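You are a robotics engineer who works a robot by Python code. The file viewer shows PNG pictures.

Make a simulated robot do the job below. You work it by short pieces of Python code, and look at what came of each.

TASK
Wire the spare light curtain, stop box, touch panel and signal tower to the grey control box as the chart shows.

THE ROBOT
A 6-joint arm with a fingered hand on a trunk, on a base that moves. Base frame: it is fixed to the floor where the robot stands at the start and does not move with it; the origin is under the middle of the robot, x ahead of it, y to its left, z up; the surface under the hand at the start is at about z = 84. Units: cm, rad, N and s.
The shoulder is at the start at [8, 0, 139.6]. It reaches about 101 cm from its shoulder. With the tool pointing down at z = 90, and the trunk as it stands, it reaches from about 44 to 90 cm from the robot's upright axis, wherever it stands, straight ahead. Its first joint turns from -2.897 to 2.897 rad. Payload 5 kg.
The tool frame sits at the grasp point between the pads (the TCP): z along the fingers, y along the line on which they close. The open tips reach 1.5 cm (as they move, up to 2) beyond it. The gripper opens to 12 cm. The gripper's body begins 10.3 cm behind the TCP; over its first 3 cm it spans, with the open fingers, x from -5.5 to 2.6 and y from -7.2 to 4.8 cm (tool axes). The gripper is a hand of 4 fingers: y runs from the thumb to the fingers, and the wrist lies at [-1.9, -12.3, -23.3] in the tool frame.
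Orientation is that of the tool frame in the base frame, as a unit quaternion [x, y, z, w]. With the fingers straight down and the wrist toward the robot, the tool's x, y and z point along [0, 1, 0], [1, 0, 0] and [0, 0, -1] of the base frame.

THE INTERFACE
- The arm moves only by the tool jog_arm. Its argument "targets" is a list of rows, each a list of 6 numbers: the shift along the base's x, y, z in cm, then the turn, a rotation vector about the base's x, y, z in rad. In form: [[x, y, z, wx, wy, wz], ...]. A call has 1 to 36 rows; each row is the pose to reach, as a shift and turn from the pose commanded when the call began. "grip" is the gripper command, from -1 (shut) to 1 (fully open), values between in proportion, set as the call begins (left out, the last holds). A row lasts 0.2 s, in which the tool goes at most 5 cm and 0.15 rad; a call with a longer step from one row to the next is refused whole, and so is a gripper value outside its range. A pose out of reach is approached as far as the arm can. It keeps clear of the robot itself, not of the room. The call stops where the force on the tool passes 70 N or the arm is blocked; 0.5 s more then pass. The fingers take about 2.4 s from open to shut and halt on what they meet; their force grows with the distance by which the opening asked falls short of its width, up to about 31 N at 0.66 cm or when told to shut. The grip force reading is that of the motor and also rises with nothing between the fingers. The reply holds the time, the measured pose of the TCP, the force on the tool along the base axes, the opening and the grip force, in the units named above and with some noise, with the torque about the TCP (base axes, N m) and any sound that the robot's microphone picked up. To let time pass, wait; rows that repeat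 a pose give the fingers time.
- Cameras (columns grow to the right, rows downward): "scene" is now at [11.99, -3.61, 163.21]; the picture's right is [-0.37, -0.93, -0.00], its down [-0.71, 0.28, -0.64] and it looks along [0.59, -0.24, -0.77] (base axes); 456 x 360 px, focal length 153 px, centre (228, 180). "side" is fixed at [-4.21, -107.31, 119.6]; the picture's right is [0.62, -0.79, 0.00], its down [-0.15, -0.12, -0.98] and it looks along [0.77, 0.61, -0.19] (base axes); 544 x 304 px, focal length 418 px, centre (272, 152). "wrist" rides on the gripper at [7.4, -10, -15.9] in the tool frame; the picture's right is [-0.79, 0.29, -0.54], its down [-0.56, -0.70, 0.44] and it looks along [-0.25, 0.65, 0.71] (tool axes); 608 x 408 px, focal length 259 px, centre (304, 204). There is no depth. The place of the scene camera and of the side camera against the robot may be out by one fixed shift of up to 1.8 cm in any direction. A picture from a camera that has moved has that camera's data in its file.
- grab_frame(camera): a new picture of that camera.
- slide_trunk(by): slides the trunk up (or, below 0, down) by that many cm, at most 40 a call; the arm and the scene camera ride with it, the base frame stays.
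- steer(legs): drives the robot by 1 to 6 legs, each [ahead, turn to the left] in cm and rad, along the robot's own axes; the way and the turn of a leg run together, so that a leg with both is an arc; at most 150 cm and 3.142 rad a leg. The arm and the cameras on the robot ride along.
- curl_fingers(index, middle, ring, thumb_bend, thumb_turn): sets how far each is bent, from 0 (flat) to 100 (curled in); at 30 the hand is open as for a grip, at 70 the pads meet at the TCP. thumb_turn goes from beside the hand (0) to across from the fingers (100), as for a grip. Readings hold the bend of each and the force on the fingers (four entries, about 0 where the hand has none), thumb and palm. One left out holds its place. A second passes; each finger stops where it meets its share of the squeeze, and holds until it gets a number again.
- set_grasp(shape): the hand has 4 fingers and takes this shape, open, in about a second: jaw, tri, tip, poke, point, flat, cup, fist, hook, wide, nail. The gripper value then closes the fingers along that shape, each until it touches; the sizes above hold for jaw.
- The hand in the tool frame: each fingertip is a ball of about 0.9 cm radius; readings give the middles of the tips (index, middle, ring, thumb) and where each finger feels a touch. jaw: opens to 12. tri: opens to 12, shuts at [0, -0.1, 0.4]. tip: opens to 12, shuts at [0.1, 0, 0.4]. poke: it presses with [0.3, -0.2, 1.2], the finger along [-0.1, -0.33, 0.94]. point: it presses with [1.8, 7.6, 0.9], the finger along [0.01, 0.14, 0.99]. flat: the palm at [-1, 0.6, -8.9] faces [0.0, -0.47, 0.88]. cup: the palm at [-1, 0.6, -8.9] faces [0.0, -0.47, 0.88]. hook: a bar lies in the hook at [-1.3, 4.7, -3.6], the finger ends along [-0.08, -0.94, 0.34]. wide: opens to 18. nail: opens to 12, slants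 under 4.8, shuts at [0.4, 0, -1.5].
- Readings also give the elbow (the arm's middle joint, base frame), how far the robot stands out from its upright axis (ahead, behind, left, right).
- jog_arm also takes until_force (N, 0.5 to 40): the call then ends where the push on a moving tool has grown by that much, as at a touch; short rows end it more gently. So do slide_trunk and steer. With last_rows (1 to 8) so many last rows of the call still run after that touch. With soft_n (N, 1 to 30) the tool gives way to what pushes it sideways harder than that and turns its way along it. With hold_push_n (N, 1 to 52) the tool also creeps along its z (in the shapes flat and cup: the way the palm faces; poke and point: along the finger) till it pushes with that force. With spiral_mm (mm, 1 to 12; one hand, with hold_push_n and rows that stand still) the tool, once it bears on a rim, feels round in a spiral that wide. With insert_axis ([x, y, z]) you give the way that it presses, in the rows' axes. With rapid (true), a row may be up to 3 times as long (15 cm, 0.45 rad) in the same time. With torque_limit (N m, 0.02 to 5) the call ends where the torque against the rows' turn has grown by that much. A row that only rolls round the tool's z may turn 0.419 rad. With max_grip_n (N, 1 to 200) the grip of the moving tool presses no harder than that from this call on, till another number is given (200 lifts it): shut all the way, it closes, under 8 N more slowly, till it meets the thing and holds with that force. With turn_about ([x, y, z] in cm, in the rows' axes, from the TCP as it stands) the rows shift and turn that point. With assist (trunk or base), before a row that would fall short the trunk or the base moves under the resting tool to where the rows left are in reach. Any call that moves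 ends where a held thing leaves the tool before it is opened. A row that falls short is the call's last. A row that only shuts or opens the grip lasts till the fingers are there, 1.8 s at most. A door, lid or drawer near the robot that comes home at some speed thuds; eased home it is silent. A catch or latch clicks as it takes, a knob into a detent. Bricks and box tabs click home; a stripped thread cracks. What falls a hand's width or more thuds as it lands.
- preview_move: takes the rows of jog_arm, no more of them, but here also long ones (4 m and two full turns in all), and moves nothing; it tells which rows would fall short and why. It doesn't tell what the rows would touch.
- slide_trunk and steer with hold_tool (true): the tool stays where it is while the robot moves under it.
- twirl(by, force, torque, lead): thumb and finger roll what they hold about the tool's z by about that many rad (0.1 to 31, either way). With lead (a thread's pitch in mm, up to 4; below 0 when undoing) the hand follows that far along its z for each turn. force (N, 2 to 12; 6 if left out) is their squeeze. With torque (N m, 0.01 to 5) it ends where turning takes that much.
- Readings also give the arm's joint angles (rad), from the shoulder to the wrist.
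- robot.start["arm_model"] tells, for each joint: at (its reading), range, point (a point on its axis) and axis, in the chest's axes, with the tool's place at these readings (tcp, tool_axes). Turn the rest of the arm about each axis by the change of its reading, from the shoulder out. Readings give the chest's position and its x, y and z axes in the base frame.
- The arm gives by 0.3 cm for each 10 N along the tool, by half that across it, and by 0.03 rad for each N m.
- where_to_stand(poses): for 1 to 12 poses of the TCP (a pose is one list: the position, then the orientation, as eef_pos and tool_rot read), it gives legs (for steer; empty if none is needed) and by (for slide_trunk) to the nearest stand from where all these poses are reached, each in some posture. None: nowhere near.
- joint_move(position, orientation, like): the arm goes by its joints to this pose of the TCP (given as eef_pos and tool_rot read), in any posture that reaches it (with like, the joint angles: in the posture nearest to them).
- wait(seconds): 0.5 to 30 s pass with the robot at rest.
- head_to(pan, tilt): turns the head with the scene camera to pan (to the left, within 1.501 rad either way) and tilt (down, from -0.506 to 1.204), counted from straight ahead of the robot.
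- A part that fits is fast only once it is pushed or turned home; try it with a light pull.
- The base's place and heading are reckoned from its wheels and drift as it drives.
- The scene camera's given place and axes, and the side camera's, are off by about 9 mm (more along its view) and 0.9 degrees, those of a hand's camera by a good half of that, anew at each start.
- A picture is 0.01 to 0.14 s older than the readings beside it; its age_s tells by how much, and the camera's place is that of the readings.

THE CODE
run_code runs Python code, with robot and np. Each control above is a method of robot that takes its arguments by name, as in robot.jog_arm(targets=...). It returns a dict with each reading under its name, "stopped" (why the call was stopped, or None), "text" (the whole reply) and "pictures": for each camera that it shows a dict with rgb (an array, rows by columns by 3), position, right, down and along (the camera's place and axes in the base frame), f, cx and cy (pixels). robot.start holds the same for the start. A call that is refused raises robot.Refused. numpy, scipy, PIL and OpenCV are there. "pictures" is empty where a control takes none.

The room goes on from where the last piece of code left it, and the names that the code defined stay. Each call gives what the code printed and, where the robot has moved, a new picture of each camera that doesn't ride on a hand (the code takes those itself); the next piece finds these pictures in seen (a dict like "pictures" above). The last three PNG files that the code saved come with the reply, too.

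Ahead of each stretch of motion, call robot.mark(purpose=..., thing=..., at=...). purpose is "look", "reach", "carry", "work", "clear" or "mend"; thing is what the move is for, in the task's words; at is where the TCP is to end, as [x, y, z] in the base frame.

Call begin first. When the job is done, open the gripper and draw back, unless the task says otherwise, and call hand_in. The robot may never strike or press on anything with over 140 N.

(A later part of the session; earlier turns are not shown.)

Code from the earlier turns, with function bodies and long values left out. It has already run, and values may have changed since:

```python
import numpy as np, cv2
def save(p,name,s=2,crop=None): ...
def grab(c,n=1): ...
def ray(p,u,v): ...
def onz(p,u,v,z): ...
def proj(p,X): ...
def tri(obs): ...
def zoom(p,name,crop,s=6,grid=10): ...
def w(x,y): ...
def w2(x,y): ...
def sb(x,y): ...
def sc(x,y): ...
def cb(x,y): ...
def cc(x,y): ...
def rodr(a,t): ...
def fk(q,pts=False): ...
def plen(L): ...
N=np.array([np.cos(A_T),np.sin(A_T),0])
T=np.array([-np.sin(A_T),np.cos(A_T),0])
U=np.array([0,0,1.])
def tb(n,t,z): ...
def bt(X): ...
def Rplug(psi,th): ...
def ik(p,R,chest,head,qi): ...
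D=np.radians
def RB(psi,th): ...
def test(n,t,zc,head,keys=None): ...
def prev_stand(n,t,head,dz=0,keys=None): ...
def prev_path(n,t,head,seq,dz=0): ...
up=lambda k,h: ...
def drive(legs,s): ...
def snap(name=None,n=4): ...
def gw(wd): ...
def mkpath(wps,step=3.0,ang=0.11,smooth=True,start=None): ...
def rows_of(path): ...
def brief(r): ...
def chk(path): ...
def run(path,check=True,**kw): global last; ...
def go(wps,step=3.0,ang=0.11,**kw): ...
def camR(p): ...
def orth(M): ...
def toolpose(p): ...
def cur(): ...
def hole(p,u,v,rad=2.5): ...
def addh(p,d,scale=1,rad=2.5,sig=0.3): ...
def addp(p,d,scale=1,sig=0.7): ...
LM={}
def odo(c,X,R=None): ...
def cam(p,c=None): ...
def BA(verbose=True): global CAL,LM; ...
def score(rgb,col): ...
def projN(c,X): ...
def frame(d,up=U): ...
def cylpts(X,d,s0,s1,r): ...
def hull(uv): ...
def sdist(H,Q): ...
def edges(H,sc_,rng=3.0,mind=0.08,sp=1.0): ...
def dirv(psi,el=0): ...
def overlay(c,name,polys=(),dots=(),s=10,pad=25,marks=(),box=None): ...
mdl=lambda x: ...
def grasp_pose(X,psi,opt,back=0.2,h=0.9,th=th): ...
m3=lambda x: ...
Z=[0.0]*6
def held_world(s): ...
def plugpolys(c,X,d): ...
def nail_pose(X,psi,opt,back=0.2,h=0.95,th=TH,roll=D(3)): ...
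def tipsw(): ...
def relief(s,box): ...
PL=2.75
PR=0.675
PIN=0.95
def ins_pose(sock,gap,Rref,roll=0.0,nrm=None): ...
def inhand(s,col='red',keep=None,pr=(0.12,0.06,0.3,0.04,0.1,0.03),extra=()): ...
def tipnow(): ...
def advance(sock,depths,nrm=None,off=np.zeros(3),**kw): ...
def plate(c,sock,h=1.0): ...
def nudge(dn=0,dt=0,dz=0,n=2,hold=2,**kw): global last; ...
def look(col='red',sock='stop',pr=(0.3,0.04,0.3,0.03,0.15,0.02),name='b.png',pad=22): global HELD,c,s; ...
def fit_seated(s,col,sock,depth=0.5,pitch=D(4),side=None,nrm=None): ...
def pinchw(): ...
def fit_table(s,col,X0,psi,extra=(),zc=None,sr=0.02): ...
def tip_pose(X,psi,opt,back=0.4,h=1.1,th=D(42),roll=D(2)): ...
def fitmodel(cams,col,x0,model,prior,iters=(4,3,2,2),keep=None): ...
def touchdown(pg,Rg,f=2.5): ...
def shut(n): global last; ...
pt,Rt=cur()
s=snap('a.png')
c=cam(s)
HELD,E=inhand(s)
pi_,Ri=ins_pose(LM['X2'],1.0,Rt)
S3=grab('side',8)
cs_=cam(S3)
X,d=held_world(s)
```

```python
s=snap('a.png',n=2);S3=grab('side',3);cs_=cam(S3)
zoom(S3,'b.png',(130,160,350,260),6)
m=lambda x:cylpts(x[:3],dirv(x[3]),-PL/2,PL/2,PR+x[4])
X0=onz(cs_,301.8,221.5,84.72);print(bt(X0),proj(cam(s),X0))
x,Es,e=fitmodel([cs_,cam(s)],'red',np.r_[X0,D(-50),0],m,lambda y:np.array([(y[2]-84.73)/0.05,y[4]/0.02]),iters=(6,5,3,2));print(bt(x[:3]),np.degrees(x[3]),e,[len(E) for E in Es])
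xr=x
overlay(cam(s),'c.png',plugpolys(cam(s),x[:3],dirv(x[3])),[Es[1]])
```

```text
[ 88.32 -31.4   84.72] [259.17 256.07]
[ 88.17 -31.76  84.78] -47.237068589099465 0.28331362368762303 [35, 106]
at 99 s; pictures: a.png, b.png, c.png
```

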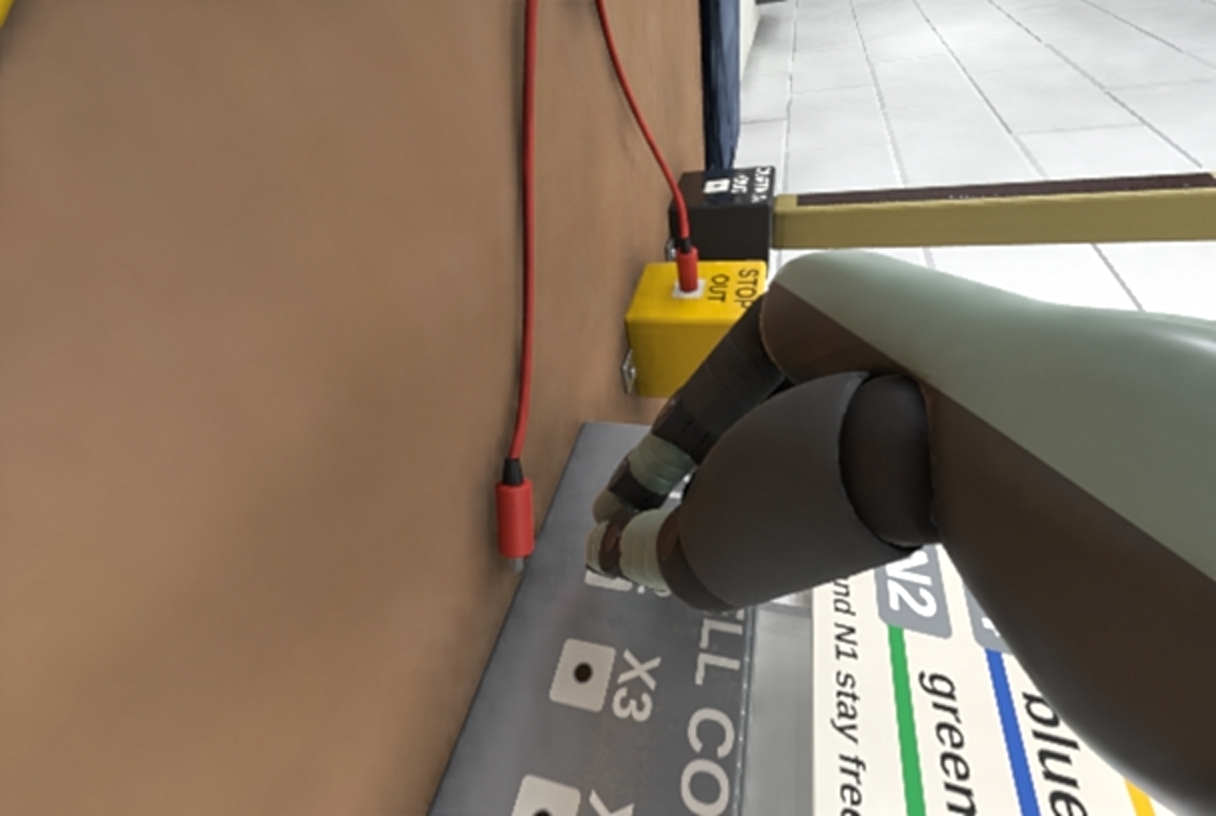

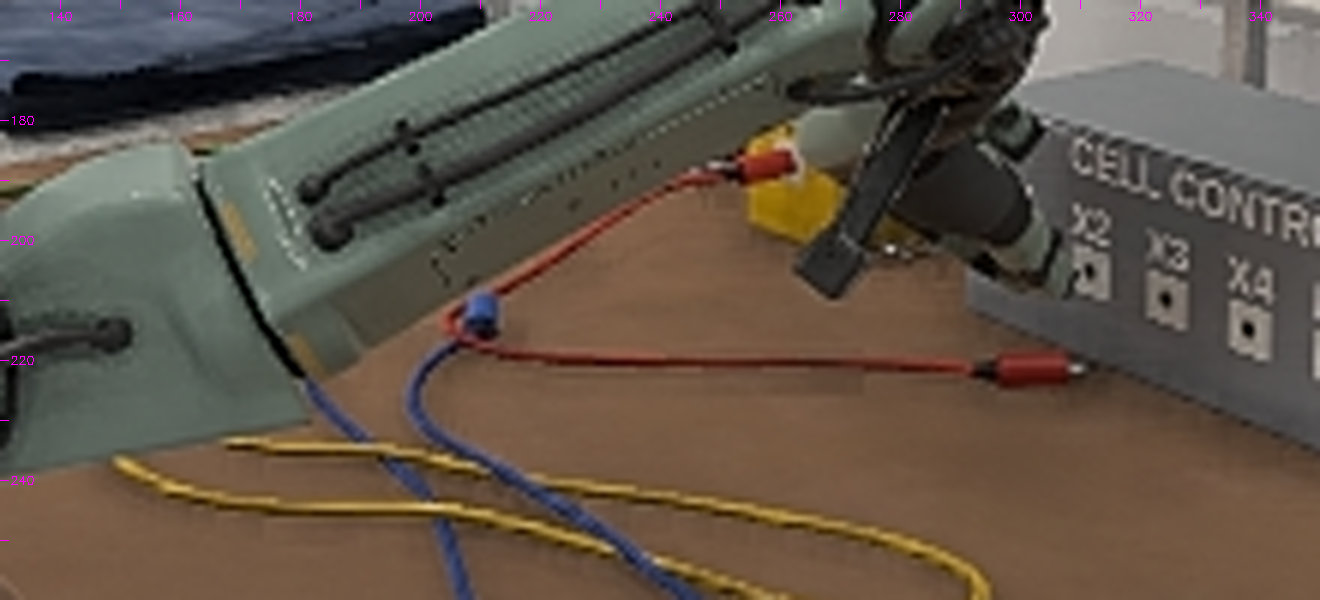

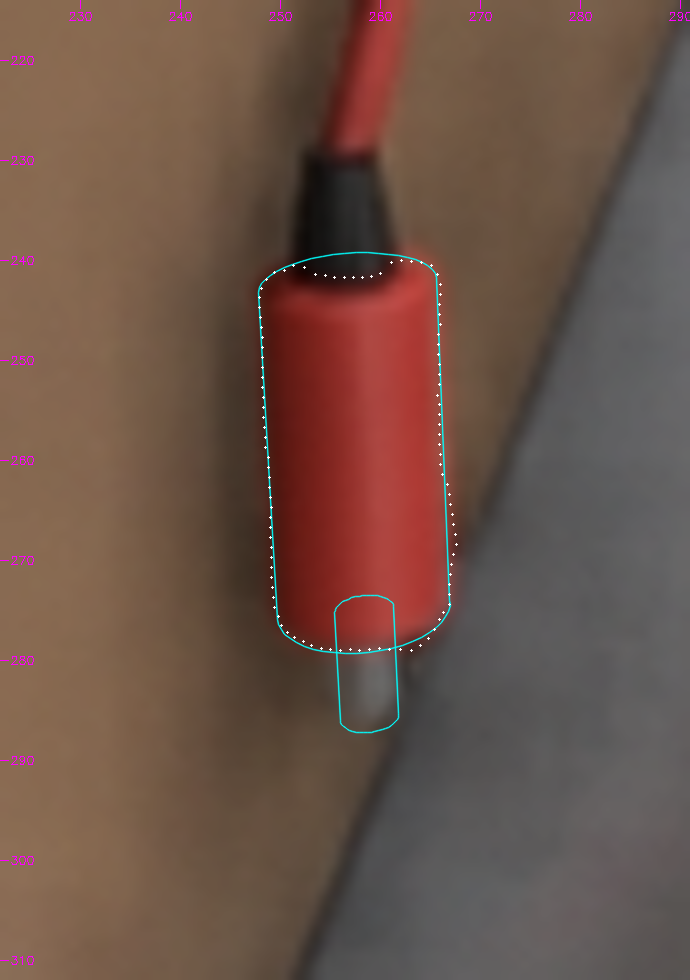

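```python
pg,Rg=nail_pose(xr[:3].copy(),xr[3],'B',back=0.4,h=1.1,th=D(47))
robot.mark(purpose="mend",thing="red lead's second plug",at=pg.tolist())
p,R=cur()
go([(tb(82,-29,92.5),rodr(U,D(-10))@R)],step=1.6)
last=robot.set_grasp(shape='nail')
s=snap('a.png',n=3)
C1=grab('scene',4);zoom(C1,'b.png',(130,160,260,260),9)
```

```text
t 103.6 stopped None tcp(tab) [ 82.06 -28.83  92.35] F(tab) [ 1.18 -0.92 -0.2 ] M [0.04, -0.03, 0.0] w 0.0 gf 5.1 ff [0.0, 0.0, 0.0, 0.0, 0.1, 0.0]
    fingertips: [[0.29, 0.5, 0.53], [-1.12, -0.36, -5.45], [-3.32, -0.84, -6.66], [0.04, -1.05, 0.36]]
    joints allow a turn about the tool's z of: [1.222, -0.873]
at 110 s; pictures: scene, side, a.png, b.png
```

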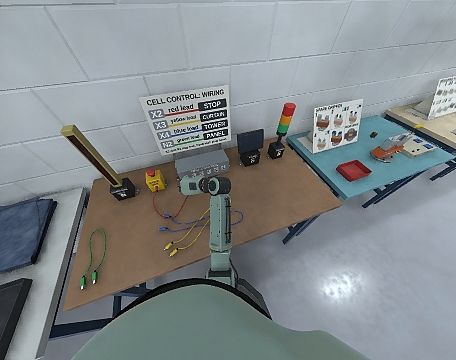

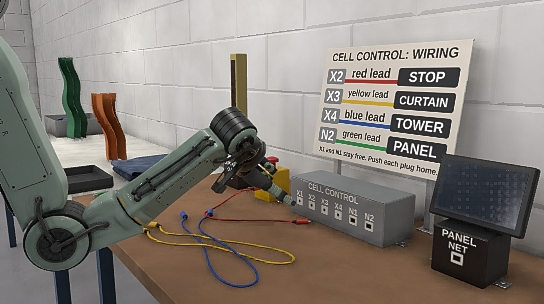

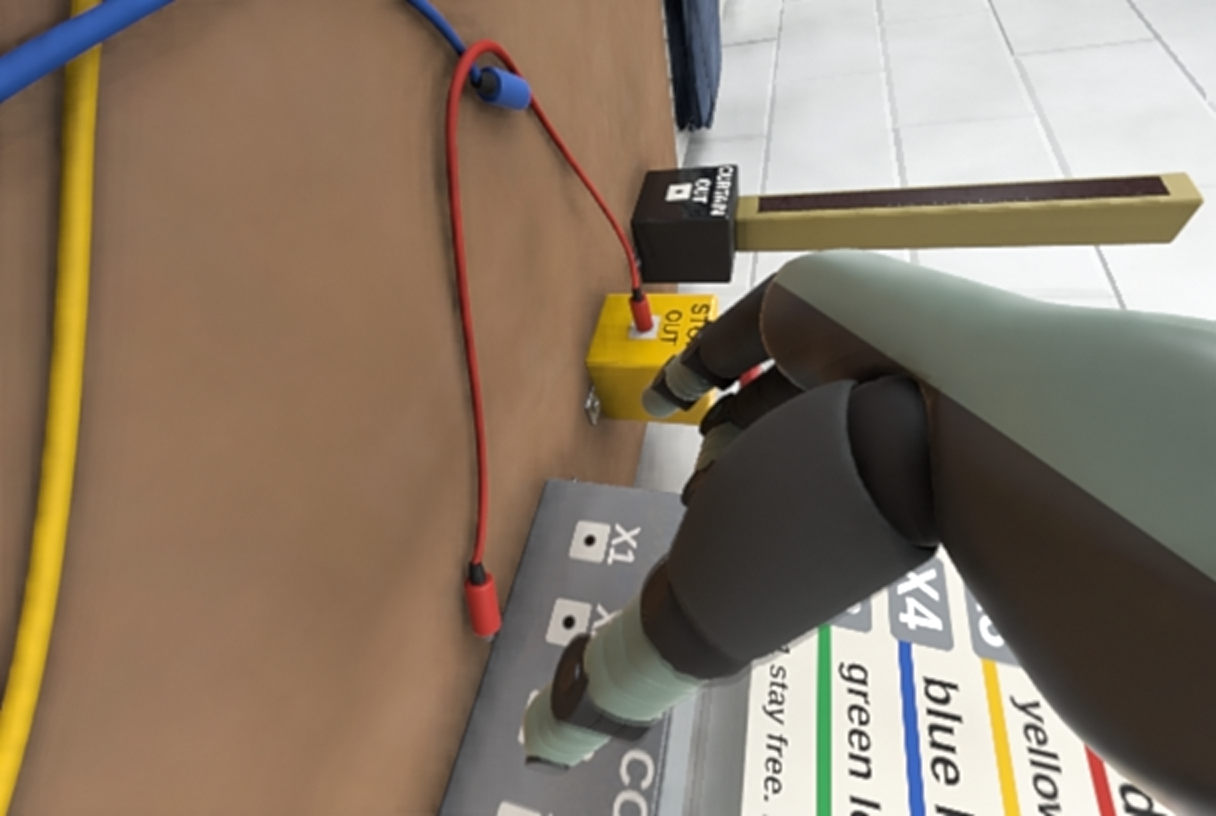

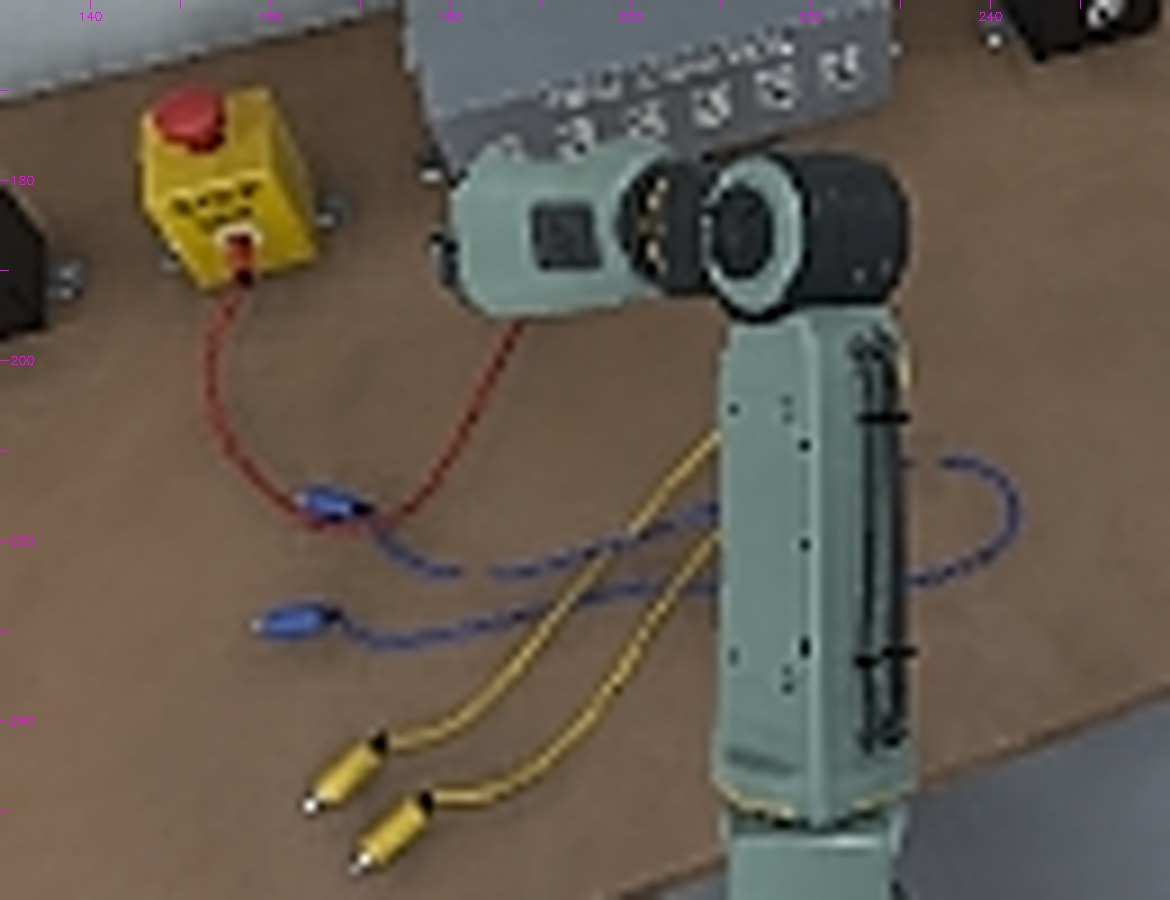

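```python
addh(s,{'X1':(589,541),'X2':(568,622)},2,rad=4)
xr,Hr,Er=fit_table(s,'red',(241,303),xr[3],zc=84.75)
pg,Rg=nail_pose(xr[:3].copy(),xr[3],'B',back=0.4,h=1.1,th=D(47))
go([(pg+4.5*U-1.5*dirv(xr[3]),Rg),(pg+1.8*U,Rg)],step=0.9,ang=0.05,grip=gw(2.4))
s2=snap(n=2);xr,Hr,Er=fit_table(s2,'red',xr[:3],xr[3],zc=84.72)
print(tipsw())
overlay(cam(s2),'a.png',[Hr],[Er],marks=[proj(cam(s2),tb(*a)) for a in tipsw()])
```

```text
34 X1 294.91 270.35 d 0.4 -0.2
34 X2 284.46 311.23 d 0.5 0.2
red [ 88.34 -31.74  84.75] psi -45.7 dr 0.014 res 0.14 77
t 117.2 stopped None tcp(tab) [ 89.28 -31.93  85.91] F(tab) [-0.56  0.16 -0.4 ] M [0.01, 0.04, 0.02] w 2.44 gf 0.1 ff [0.0, 0.1, 0.0, 0.0, 0.0, 0.1]
    fingertips: [[0.37, 2.22, -1.44], [-1.03, -0.4, -5.68], [-3.33, -0.78, -6.62], [0.29, -2.19, -1.72]]
    joints allow a turn about the tool's z of: [0.698, -1.92]
red [ 88.06 -31.64  84.72] psi -47.6 dr 0.000 res 0.19 91
[array([ 89.23, -29.39,  86.92]), array([ 86.82, -33.1 ,  86.94])]
at 117 s; pictures: scene, side, a.png
```

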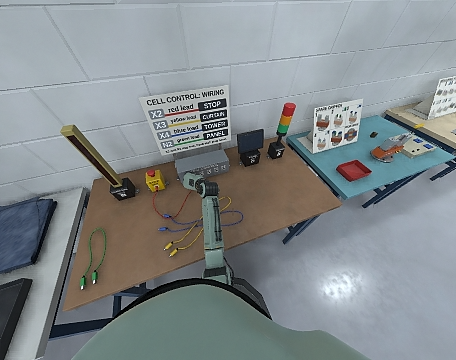

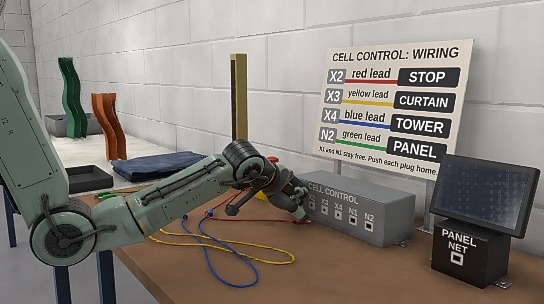

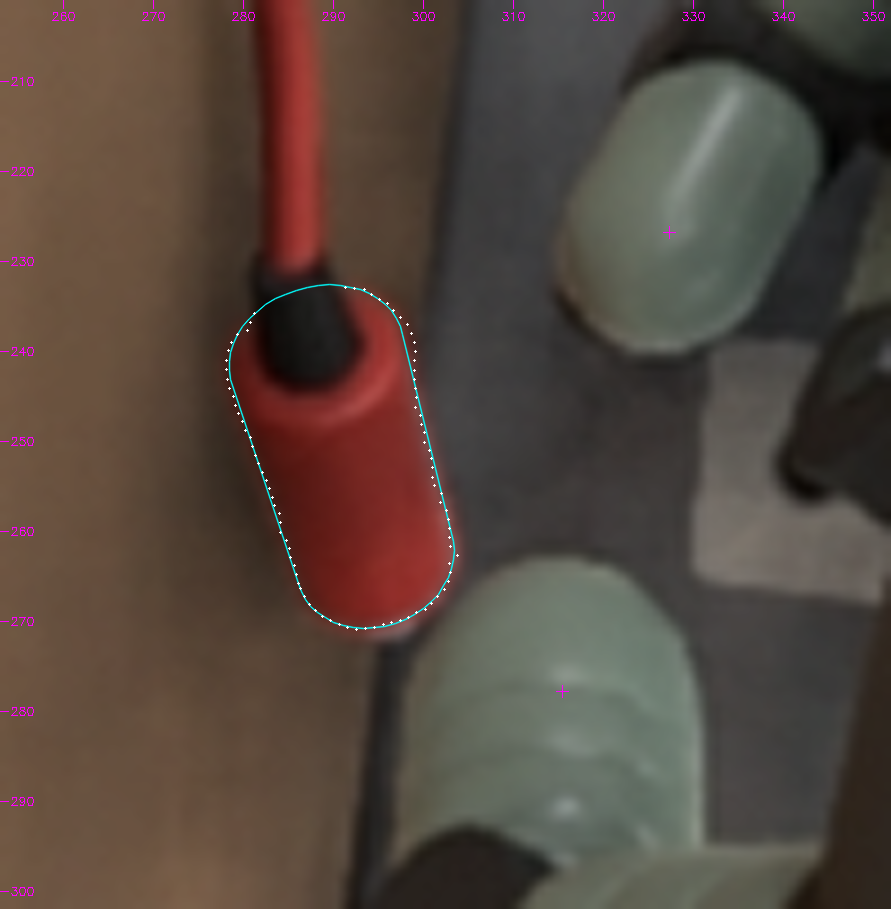

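```python
Xb=tb(88.2,-31.72,84.75);psi=D(-47)
pg,Rg=nail_pose(Xb.copy(),psi,'B',back=0.4,h=1.1,th=D(47))
def pitch(R,a):  # tip up by a about the plug's lateral axis
    ax=R[:,1].copy();ax[2]=0;ax/=np.linalg.norm(ax);dz=np.cross(ax,R[:,2])[2]
    return rodr(ax,a*np.sign(dz))@R
Rtop=rodr(U,D(12))@Rg
Rin=rodr(U,D(32))@Rg
wps=[(pg+3*U-0.5*N,Rg),(tb(85,-26,99),rodr(U,D(5))@Rg),(tb(84,-22,112),Rtop),(tb(85.5,-28,100),rodr(U,D(22))@Rg),(tb(87.2,-31,90),Rin),(tb(89,-31,87.9),Rin)]
print(chk(mkpath([(pg,Rg)]+wps,step=3.0)))
for p_,R_ in wps: print(ik(p_,R_,np.array(last['chest position']),last['robot x, y, heading'][2],last['joint angles'])[:2])
```

```text
every row is in reach
(array([ 0.24,  0.17,  0.  ,  1.83,  0.46, -1.07, -1.51]), np.float64(1.0385539352164808e-14))
(array([ 0.15,  0.22,  0.  ,  2.15,  0.41, -1.41, -1.34]), np.float64(1.9031058311314052e-14))
(array([ 0.11,  0.49,  0.  ,  2.27,  0.48, -1.77, -1.22]), np.float64(6.224215912984609e-14))
(array([ 0.32,  0.32,  0.  ,  2.03,  0.76, -1.57, -1.62]), np.float64(7.065813357736971e-11))
(array([ 0.41,  0.32,  0.  ,  1.69,  0.93, -1.52, -2.02]), np.float64(4.07734126717341e-14))
(array([ 0.4 ,  0.35,  0.  ,  1.59,  0.93, -1.46, -2.07]), np.float64(1.879724486935633e-14))
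at 117 s; pictures: scene, side
```

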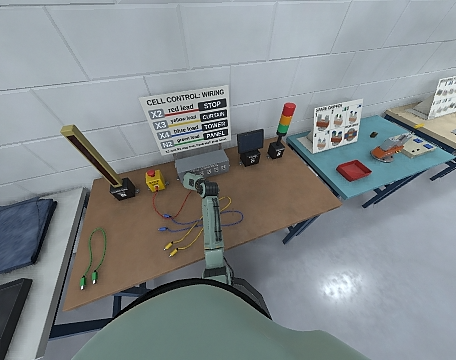

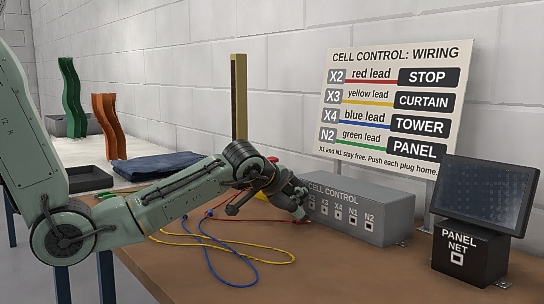

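```python
touchdown(pg,Rg,f=3.5)
shut(6)
sG=snap(n=1);pt,Rt=sG['tcp'],sG['R']
def pinch_of(s): return s['tcp']+s['R']@((s['tips'][0]+s['tips'][3])/2)
pm=pinch_of(sG);dd=dirv(psi);Xh=pm+((Xb-pm)@dd)*dd;Xh[2]=84.75
HELD={'c':Rt.T@(Xh-pt),'d':Rt.T@dd};H_nom=dict(HELD);print('h',bt(Xh-pm))
HELD['c']=HELD['c']+Rt.T@(-0.12*U)
pi_,Ri=ins_pose(LM['X2'],1.0,Rt)
robot.mark(purpose="carry",thing="red lead's second plug to X2",at=ins_pose(LM['X2'],-PIN,Rt)[0].tolist())
wps=[(pt+3*U-0.5*N,Rt),(tb(85,-26,99),rodr(U,D(5))@Rt),(tb(84,-22,112),rodr(U,D(12))@Rt),(tb(85.5,-28,100),rodr(U,D(22))@Rt),(pi_-1.3*N+1.5*U,Ri),(pi_,Ri)]
run(mkpath(wps,step=2.8,start=(pt,Rt)),check=False)
s=snap(n=1);S3=grab('side',1)
Hs=dict(HELD);HELD=H_nom;HELD,E=inhand(sG,pr=(0.15,0.05,0.1,0.03,0.02,0.02))
HELD,E=inhand(s,pr=(0.08,0.04,0.3,0.02,0.1,0.02));c=cam(s);X,d=held_world(s)
print('tip-sock',bt(X+(PL/2+PIN)*d-LM['X2']),'dir',bt(d),'centre-pinch',bt(X-pinch_of(s)))
overlay(c,'b.png',plugpolys(c,X,d),[E],marks=[proj(c,LM['X2'])],pad=30,s=10)
cs_=cam(S3);overlay(cs_,'c.png',plugpolys(cs_,X,d),marks=[proj(cs_,LM['X2'])],box=(170,165,330,240),s=8)
```

```text
t 119.8 stopped stopped in row 9: the force on the tool changed by as much as was asked; the commanded pose now lies on the row's line, as far along as the tool got tcp(tab) [ 89.19 -32.19  84.31] F(tab) [-0.29  1.06  2.8 ] M [-0.02, 0.07, -0.02] w 2.41 gf 0.1 ff [0.0, 0.0, 0.0, 0.1, 2.6, 0.0]
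    fingertips: [[0.37, 2.22, -1.44], [-1.03, -0.4, -5.68], [-3.33, -0.78, -6.62], [0.19, -2.17, -1.67]]
    touch: [-, -, -, [0.92, -1.43, -0.66]]
    joints allow a turn about the tool's z of: [0.698, -2.094]
    stopped in row 9: the force on the tool changed by as much as was asked; the commanded pose now lies on the row's line, as far along as the tool got
err [-0.09 -0.09 -0.12] [array([ 89.07, -29.62,  85.11]), array([ 86.72, -33.34,  85.18])]
t 120.8 stopped None tcp(tab) [ 89.23 -32.2   84.32] F(tab) [0.48 0.54 2.8 ] M [0.06, 0.01, 0.02] w 0.9 gf 5.8 ff [4.4, 0.1, 0.0, 0.0, 1.6, 0.1]
    mean force: [0.11, 0.34, 3.09]
    fingertips: [[0.47, 1.28, -1.33], [-1.03, -0.4, -5.68], [-3.26, -0.86, -6.6], [0.17, -1.62, -1.62]]
    touch: [[0.8, 0.66, -0.79], -, -, [0.31, -0.8, -1.4]]
    joints allow a turn about the tool's z of: [0.698, -2.094]
[array([ 88.61, -30.44,  84.93]), array([ 87.08, -32.92,  85.2 ])]
h [ 0.27 -0.17 -0.32]
t 126.3 stopped None tcp(tab) [ 89.47 -30.95  87.52] F(tab) [ 0.55 -0.89 -0.3 ] M [0.0, 0.01, 0.01] w 0.77 gf 3.6 ff [2.8, 0.1, 0.0, 0.0, 2.5, 0.0]
    fingertips: [[0.52, 1.19, -1.44], [-1.05, -0.36, -6.39], [-3.26, -0.58, -7.37], [0.33, -1.5, -1.72]]
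    touch: [[0.59, 0.44, -1.35], -, -, [0.56, -0.82, -1.4]]
    joints allow a turn about the tool's z of: [1.571, -1.222]
inhand d(ax,left,up) [-0.1   0.01 -0.05] yaw,pitch [0.09 0.42] dr -0.001 res 0.24 52
inhand d(ax,left,up) [ 0.01 -0.   -0.06] yaw,pitch [0.08 0.68] dr -0.005 res 0.21 53
tip-sock [-1.02 -0.14 -0.  ] dir [ 1.   -0.    0.02] centre-pinch [ 0.39 -0.01 -0.43]
at 126 s; pictures: scene, side, b.png, c.png
```

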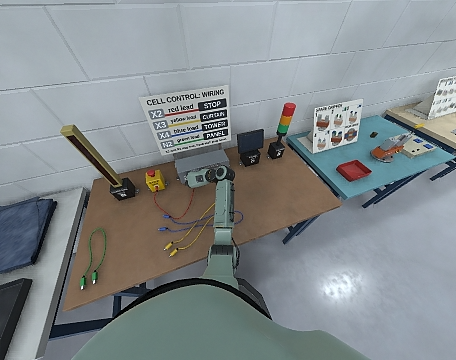

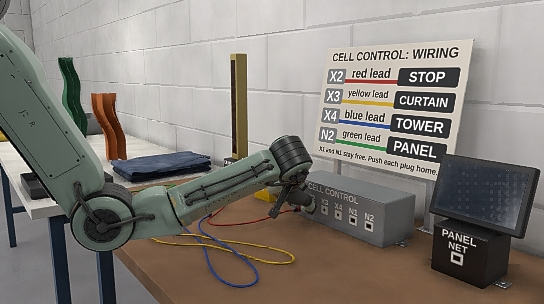

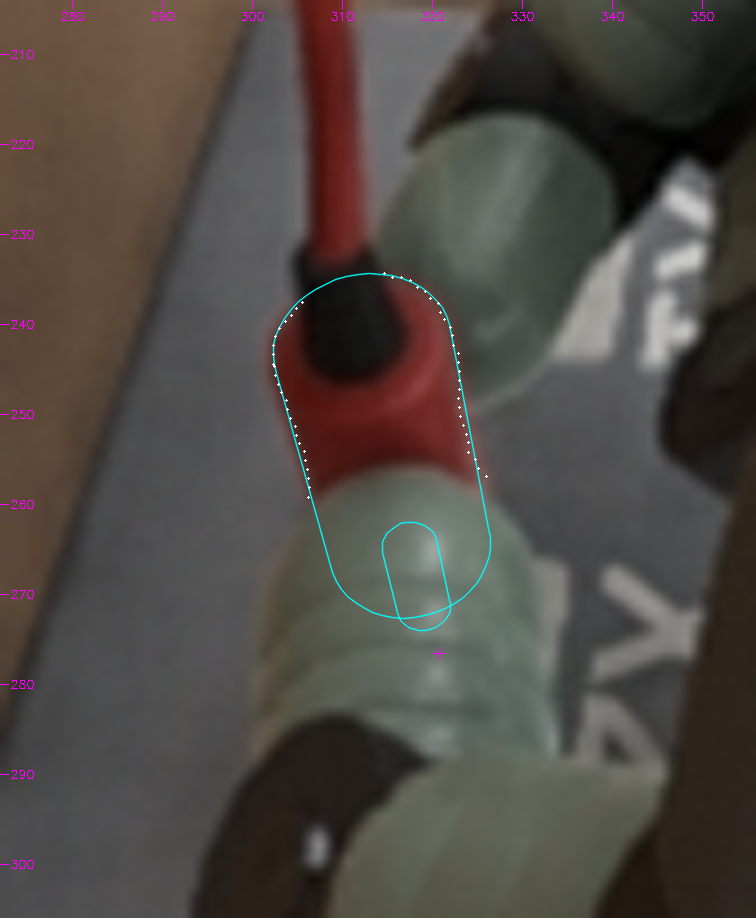

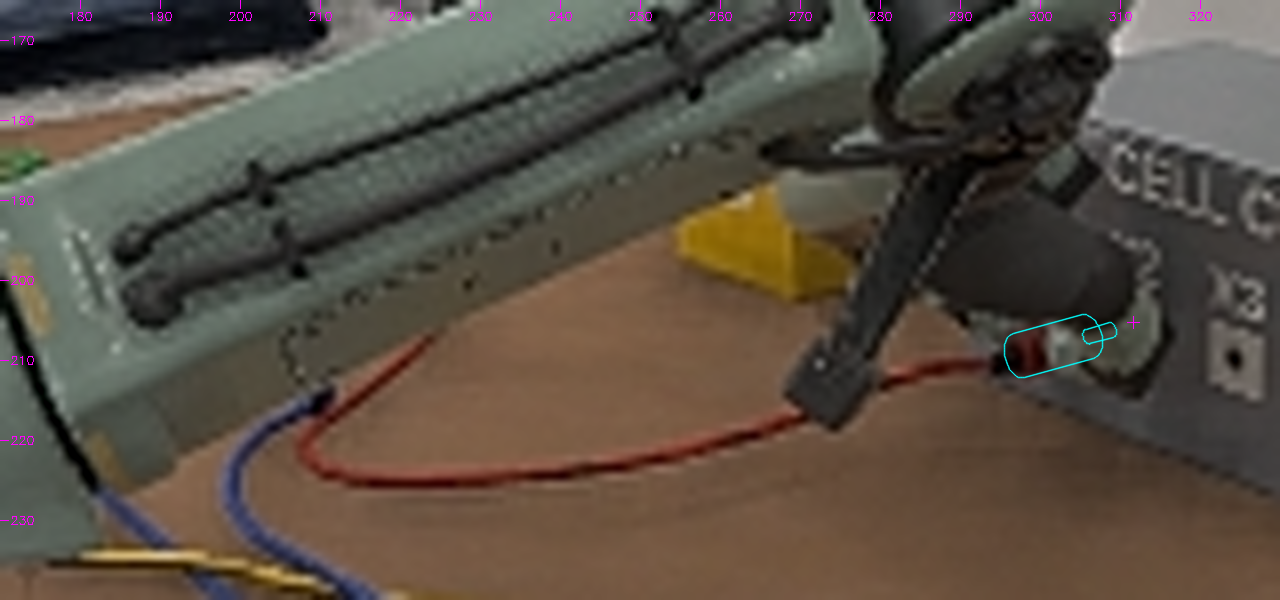

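```python
robot.mark(purpose="work",thing="red lead's second plug into X2",at=ins_pose(LM['X2'],-PIN,Rt)[0].tolist())
advance(LM['X2'],[-0.65,-0.35],off=0.02*T)
advance(LM['X2'],[-0.2,-0.05,0.1,0.22,0.34,0.46,0.58,0.7],until_force=3.0)
def look(col='red',sock='stop',pr=(0.3,0.04,0.3,0.03,0.15,0.02),name='b.png',pad=25):
    global HELD,s,c
    s=snap(n=2);c=cam(s);HELD,E=inhand(s,col,pr=pr);X,d=held_world(s)
    print('tip-sock',bt(X+(PL/2+PIN)*d-LM[sock]),'dir',bt(d),'centre-pinch',bt(X-pinch_of(s)))
    overlay(c,name,plugpolys(c,X,d),[E],marks=[proj(c,LM[sock])],pad=pad,s=11)
look('red','X2',pr=(0.2,0.04,0.3,0.02,0.12,0.02))
```

```text
t 127.2 stopped None tcp(tab) [ 90.22 -30.81  87.5 ] F(tab) [ 0.15  0.97 -0.1 ] M [-0.03, 0.0, 0.0] w 0.77 gf 3.1 ff [2.7, 0.0, 0.1, 0.1, 2.5, 0.0]
    fingertips: [[0.52, 1.19, -1.44], [-1.05, -0.36, -6.39], [-3.26, -0.58, -7.37], [0.33, -1.5, -1.72]]
    touch: [[0.58, 0.44, -1.4], -, -, [0.51, -0.71, -1.49]]
    joints allow a turn about the tool's z of: [1.396, -1.222]
tip-sock [-0.31  0.15 -0.07]
t 129.5 stopped stopped in row 8: the force on the tool changed by as much as was asked; the commanded pose now lies on the row's line, as far along as the tool got tcp(tab) [ 90.8  -30.8   87.77] F(tab) [-1.46  1.57 -0.1 ] M [0.01, 0.0, 0.04] w 0.78 gf 5.4 ff [5.6, 0.1, 0.0, 0.1, 4.5, 0.1]
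    fingertips: [[0.55, 1.03, -1.43], [-1.15, -0.18, -6.81], [-3.3, -0.45, -7.71], [0.23, -1.71, -1.77]]
    touch: [[0.52, 0.47, -1.06], -, -, [0.39, -0.85, -1.35]]
    joints allow a turn about the tool's z of: [1.396, -1.222]
    stopped in row 8: the force on the tool changed by as much as was asked; the commanded pose now lies on the row's line, as far along as the tool got
tip-sock [ 0.48 -0.04  0.18]
inhand d(ax,left,up) [-0.06  0.   -0.02] yaw,pitch [-0.06 -2.17] dr 0.005 res 0.12 54
tip-sock [ 0.42 -0.04  0.08] dir [ 1.   -0.   -0.02] centre-pinch [ 0.32  0.18 -0.47]
at 129 s; pictures: scene, side, b.png
```

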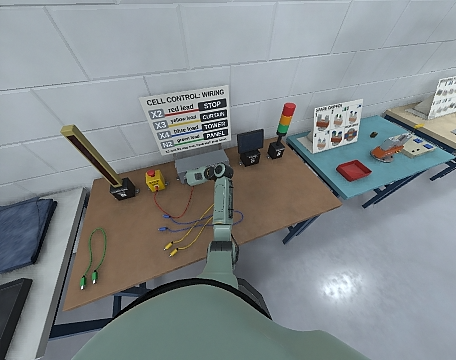

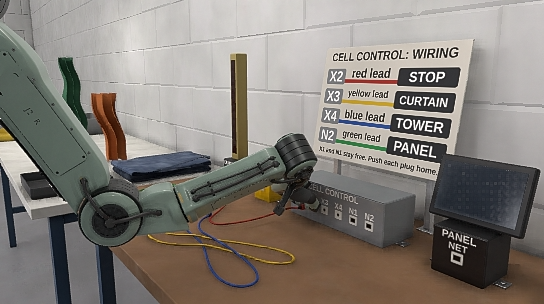

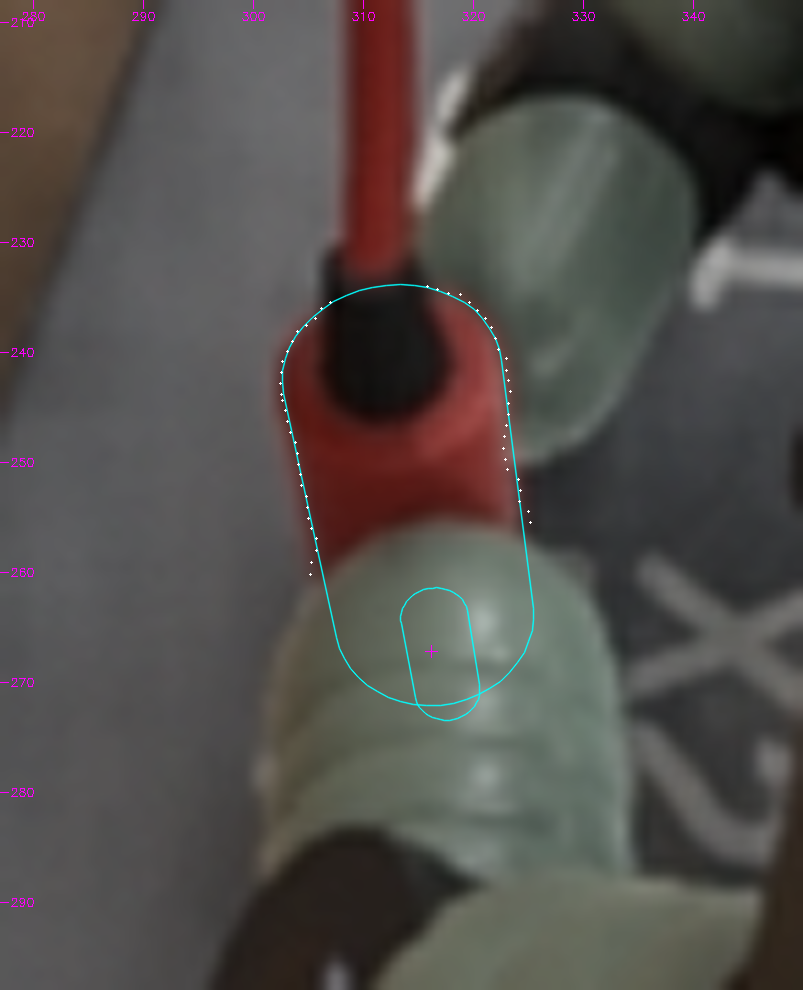

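```python
def regrip(sock,depth,back=0.7,open_=2.15,droop=0.17,nrm=None):
    global last,s,c
    nrm=N if nrm is None else nrm
    tgt=LM[sock]+(depth-PIN-PL/2-back)*nrm-droop*U
    dv=tgt-pinch_of(s);print('shift',bt(dv))
    hz=dv.copy();hz[2]=0
    rows=[Z]*3+[[*map(float,hz*0.7+dv[2]*0.4*U),0,0,0],[*map(float,dv),0,0,0],[*map(float,dv),0,0,0]]
    last=robot.jog_arm(targets=rows,grip=gw(open_));brief(last)
    s=snap(n=2);c=cam(s);print('left',bt(tgt-pinch_of(s)))
    return tgt
tgt=regrip('X2',0.42)
X,d,E,dep=fit_seated(s,'red','X2',depth=0.42);print('axis-pinch',bt(X-0.7*d-pinch_of(s)))
overlay(c,'b.png',plugpolys(c,X,d),[E],marks=[proj(c,LM['X2'])]+[proj(c,s['tcp']+s['R']@s['tips'][i]) for i in (0,3)],pad=25,s=10)
```

```text
shift [-0.38  0.21 -0.76]
t 131.6 stopped None tcp(tab) [ 90.63 -30.68  86.95] F(tab) [0.38 0.52 0.1 ] M [0.0, -0.01, 0.0] w 2.15 gf 0.1 ff [0.0, 0.0, 0.0, 0.1, 0.1, 0.0]
    fingertips: [[0.36, 1.93, -1.35], [-1.19, -0.58, -5.58], [-3.35, -0.87, -6.52], [0.19, -2.13, -1.54]]
    joints allow a turn about the tool's z of: [1.396, -1.222]
left [-0.24 -0.28  0.04]
seated depth 0.19 yaw,pitch [ 0.06 10.42] off [ 0.01 -0.  ] dr -0.015 res 0.31 67
axis-pinch [-0.43 -0.28 -0.3 ]
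at 132 s; pictures: scene, side, b.png
```

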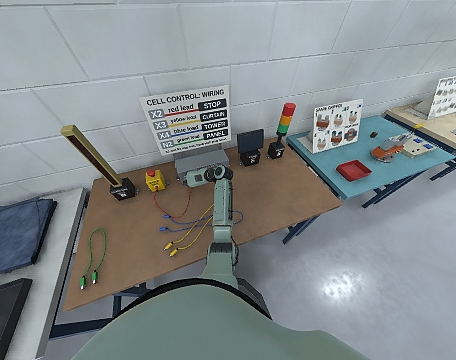

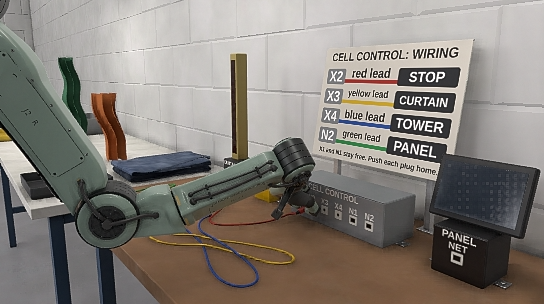

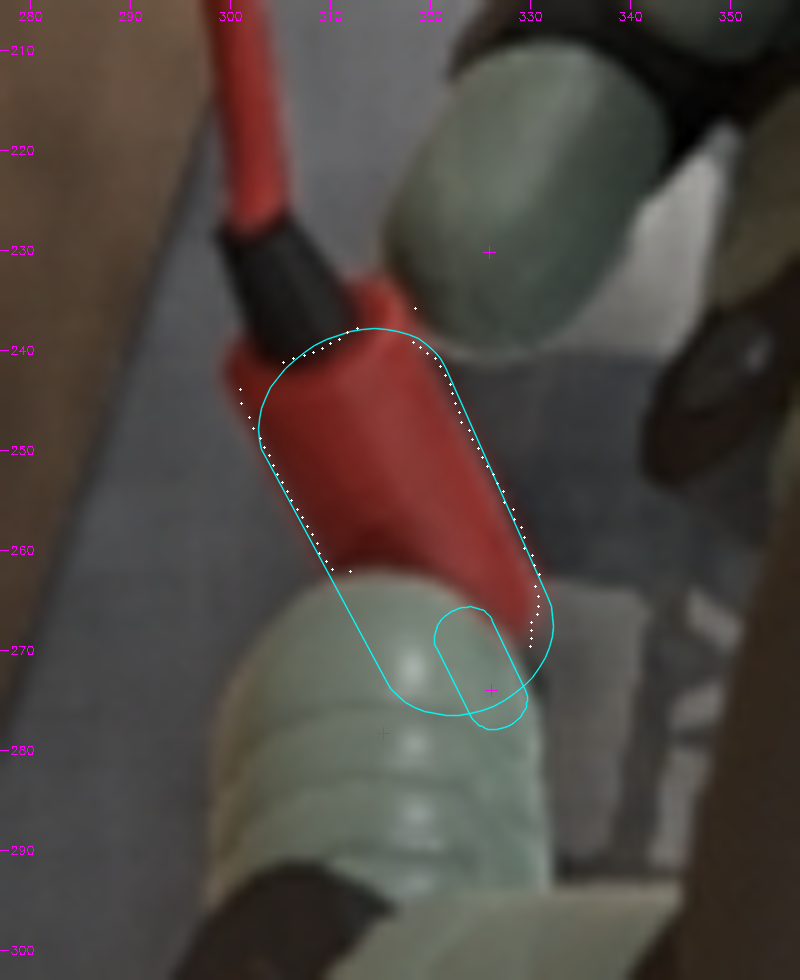

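```python
def fit_seated(s,col,sock,depth=0.35,pitch=D(7),yaw=0,side=None,nrm=None,sd=0.15):
    nrm=N if nrm is None else nrm
    c=cam(s);_,a,b=frame(nrm)
    def pose(x):
        d=nrm+x[1]*a+x[2]*b;d/=np.linalg.norm(d)
        return LM[sock]+x[3]*a+x[4]*b+(x[0]-PIN-PL/2)*d,d
    m=lambda x:cylpts(*pose(x),-PL/2,PL/2,PR+x[5])
    x0=np.array([depth,yaw,pitch,0,0,0.])
    x,Es,e=fitmodel([c]+([cam(side)] if side else []),col,x0,m,lambda y:2*(y-x0)/np.array([sd,0.2,0.2,0.05,0.06,0.03]),iters=(5,4,3,2))
    X,d=pose(x);print('seated depth %.2f'%x[0],'yaw,pitch',np.degrees(x[1:3]),'off',x[3:5],'dr %.3f res %.2f'%(x[5],e),len(Es[0]))
    return X,d,Es[0],x[0]
X,d,E,dep=fit_seated(s,'red','X2',depth=0.25,pitch=D(10),yaw=D(-8));print('axis-pinch',bt(X-0.5*d-pinch_of(s)),bt(X))
overlay(c,'b.png',plugpolys(c,X,d)+[hull(projN(c,cylpts(X,d,-PL/2-0.93,-PL/2-0.92,0.27)))],[E],marks=[proj(c,LM['X2'])]+[proj(c,s['tcp']+s['R']@s['tips'][i]) for i in (0,3)],pad=20,s=11)
S3=grab('side',3);cs_=cam(S3);overlay(cs_,'c.png',plugpolys(cs_,X,d),marks=[proj(cs_,LM['X2'])],s=24,pad=14)
```

```text
seated depth 0.14 yaw,pitch [-9.4  17.18] off [0.02 0.01] dr 0.004 res 0.20 77
axis-pinch [-0.18  0.15 -0.55] [ 89.61 -30.75  87.48]
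at 132 s; pictures: b.png, c.png
```

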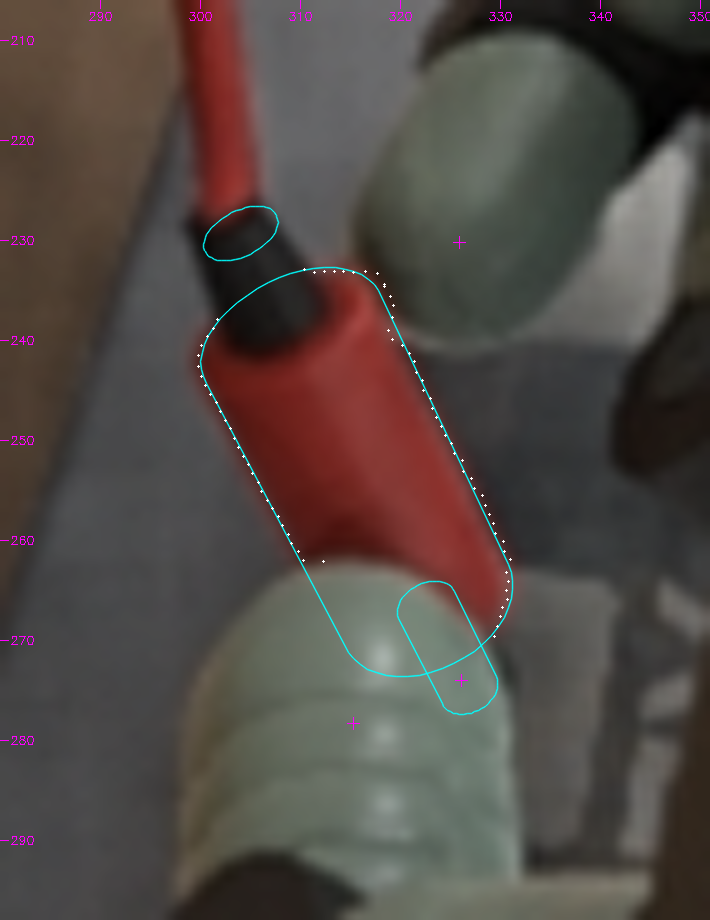

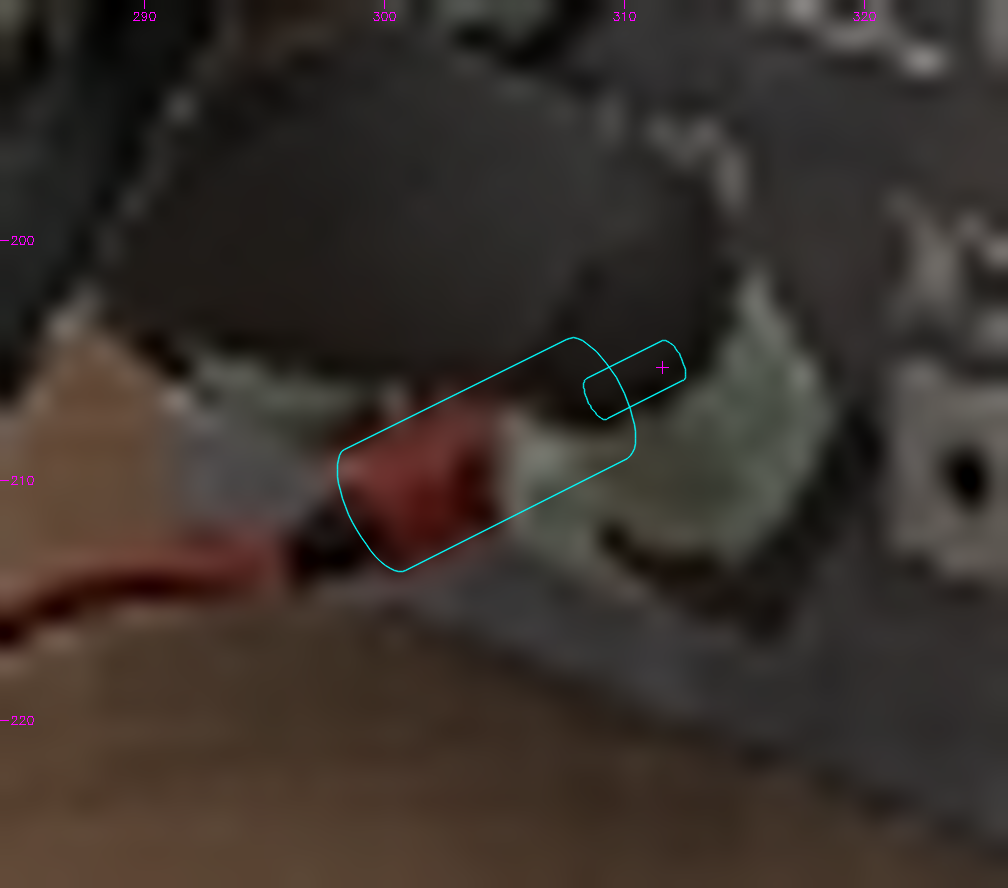

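```python
dv=X-0.6*d-pinch_of(s)-0.03*U;print(bt(dv))
b_=bt(dv);nudge(*b_,n=2,hold=1)
s=snap(n=1);print('left',bt(X-0.6*d-pinch_of(s)))
shut(10)
s=snap(n=2);c=cam(s)
X,d,E,dep=fit_seated(s,'red','X2',depth=0.2,pitch=D(15),yaw=D(-6));print('axis-pinch',bt(X-0.6*d-pinch_of(s)),bt(X))
overlay(c,'b.png',plugpolys(c,X,d),[E],marks=[proj(c,LM['X2'])]+[proj(c,s['tcp']+s['R']@s['tips'][i]) for i in (0,3)],pad=20,s=11)
```

```text
[-0.27  0.17 -0.61]
t 132.4 stopped None tcp(tab) [ 90.11 -30.5   86.31] F(tab) [-0.55 -0.67  0.3 ] M [0.01, -0.03, -0.01] w 2.15 gf 0.1 ff [0.1, 0.1, 0.1, 0.1, 0.0, 0.0]
    fingertips: [[0.36, 1.93, -1.35], [-1.19, -0.58, -5.58], [-3.35, -0.87, -6.52], [0.19, -2.13, -1.54]]
    joints allow a turn about the tool's z of: [1.396, -1.222]
left [0.21 0.08 0.02]
t 133.9 stopped None tcp(tab) [ 90.14 -30.53  86.32] F(tab) [ 0.29 -1.06  0.3 ] M [0.02, 0.03, 0.03] w 0.8 gf 9.8 ff [7.2, 0.0, 0.0, 0.0, 7.6, 0.0]
    mean force: [-0.22, 0.03, -0.01]
    fingertips: [[0.48, 1.12, -1.51], [-1.29, -0.36, -6.32], [-3.33, -0.96, -7.28], [0.32, -1.69, -1.67]]
    touch: [[0.62, 0.62, -1.37], -, -, [0.31, -0.81, -1.41]]
    joints allow a turn about the tool's z of: [1.396, -1.222]
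[array([ 88.68, -29.55,  87.26]), array([ 88.68, -32.37,  87.34])]
seated depth 0.12 yaw,pitch [-6.39 19.94] off [ 0.   -0.02] dr -0.002 res 0.20 62
axis-pinch [ 0.37  0.14 -0.14] [ 89.61 -30.88  87.36]
at 134 s; pictures: scene, side, b.png
```

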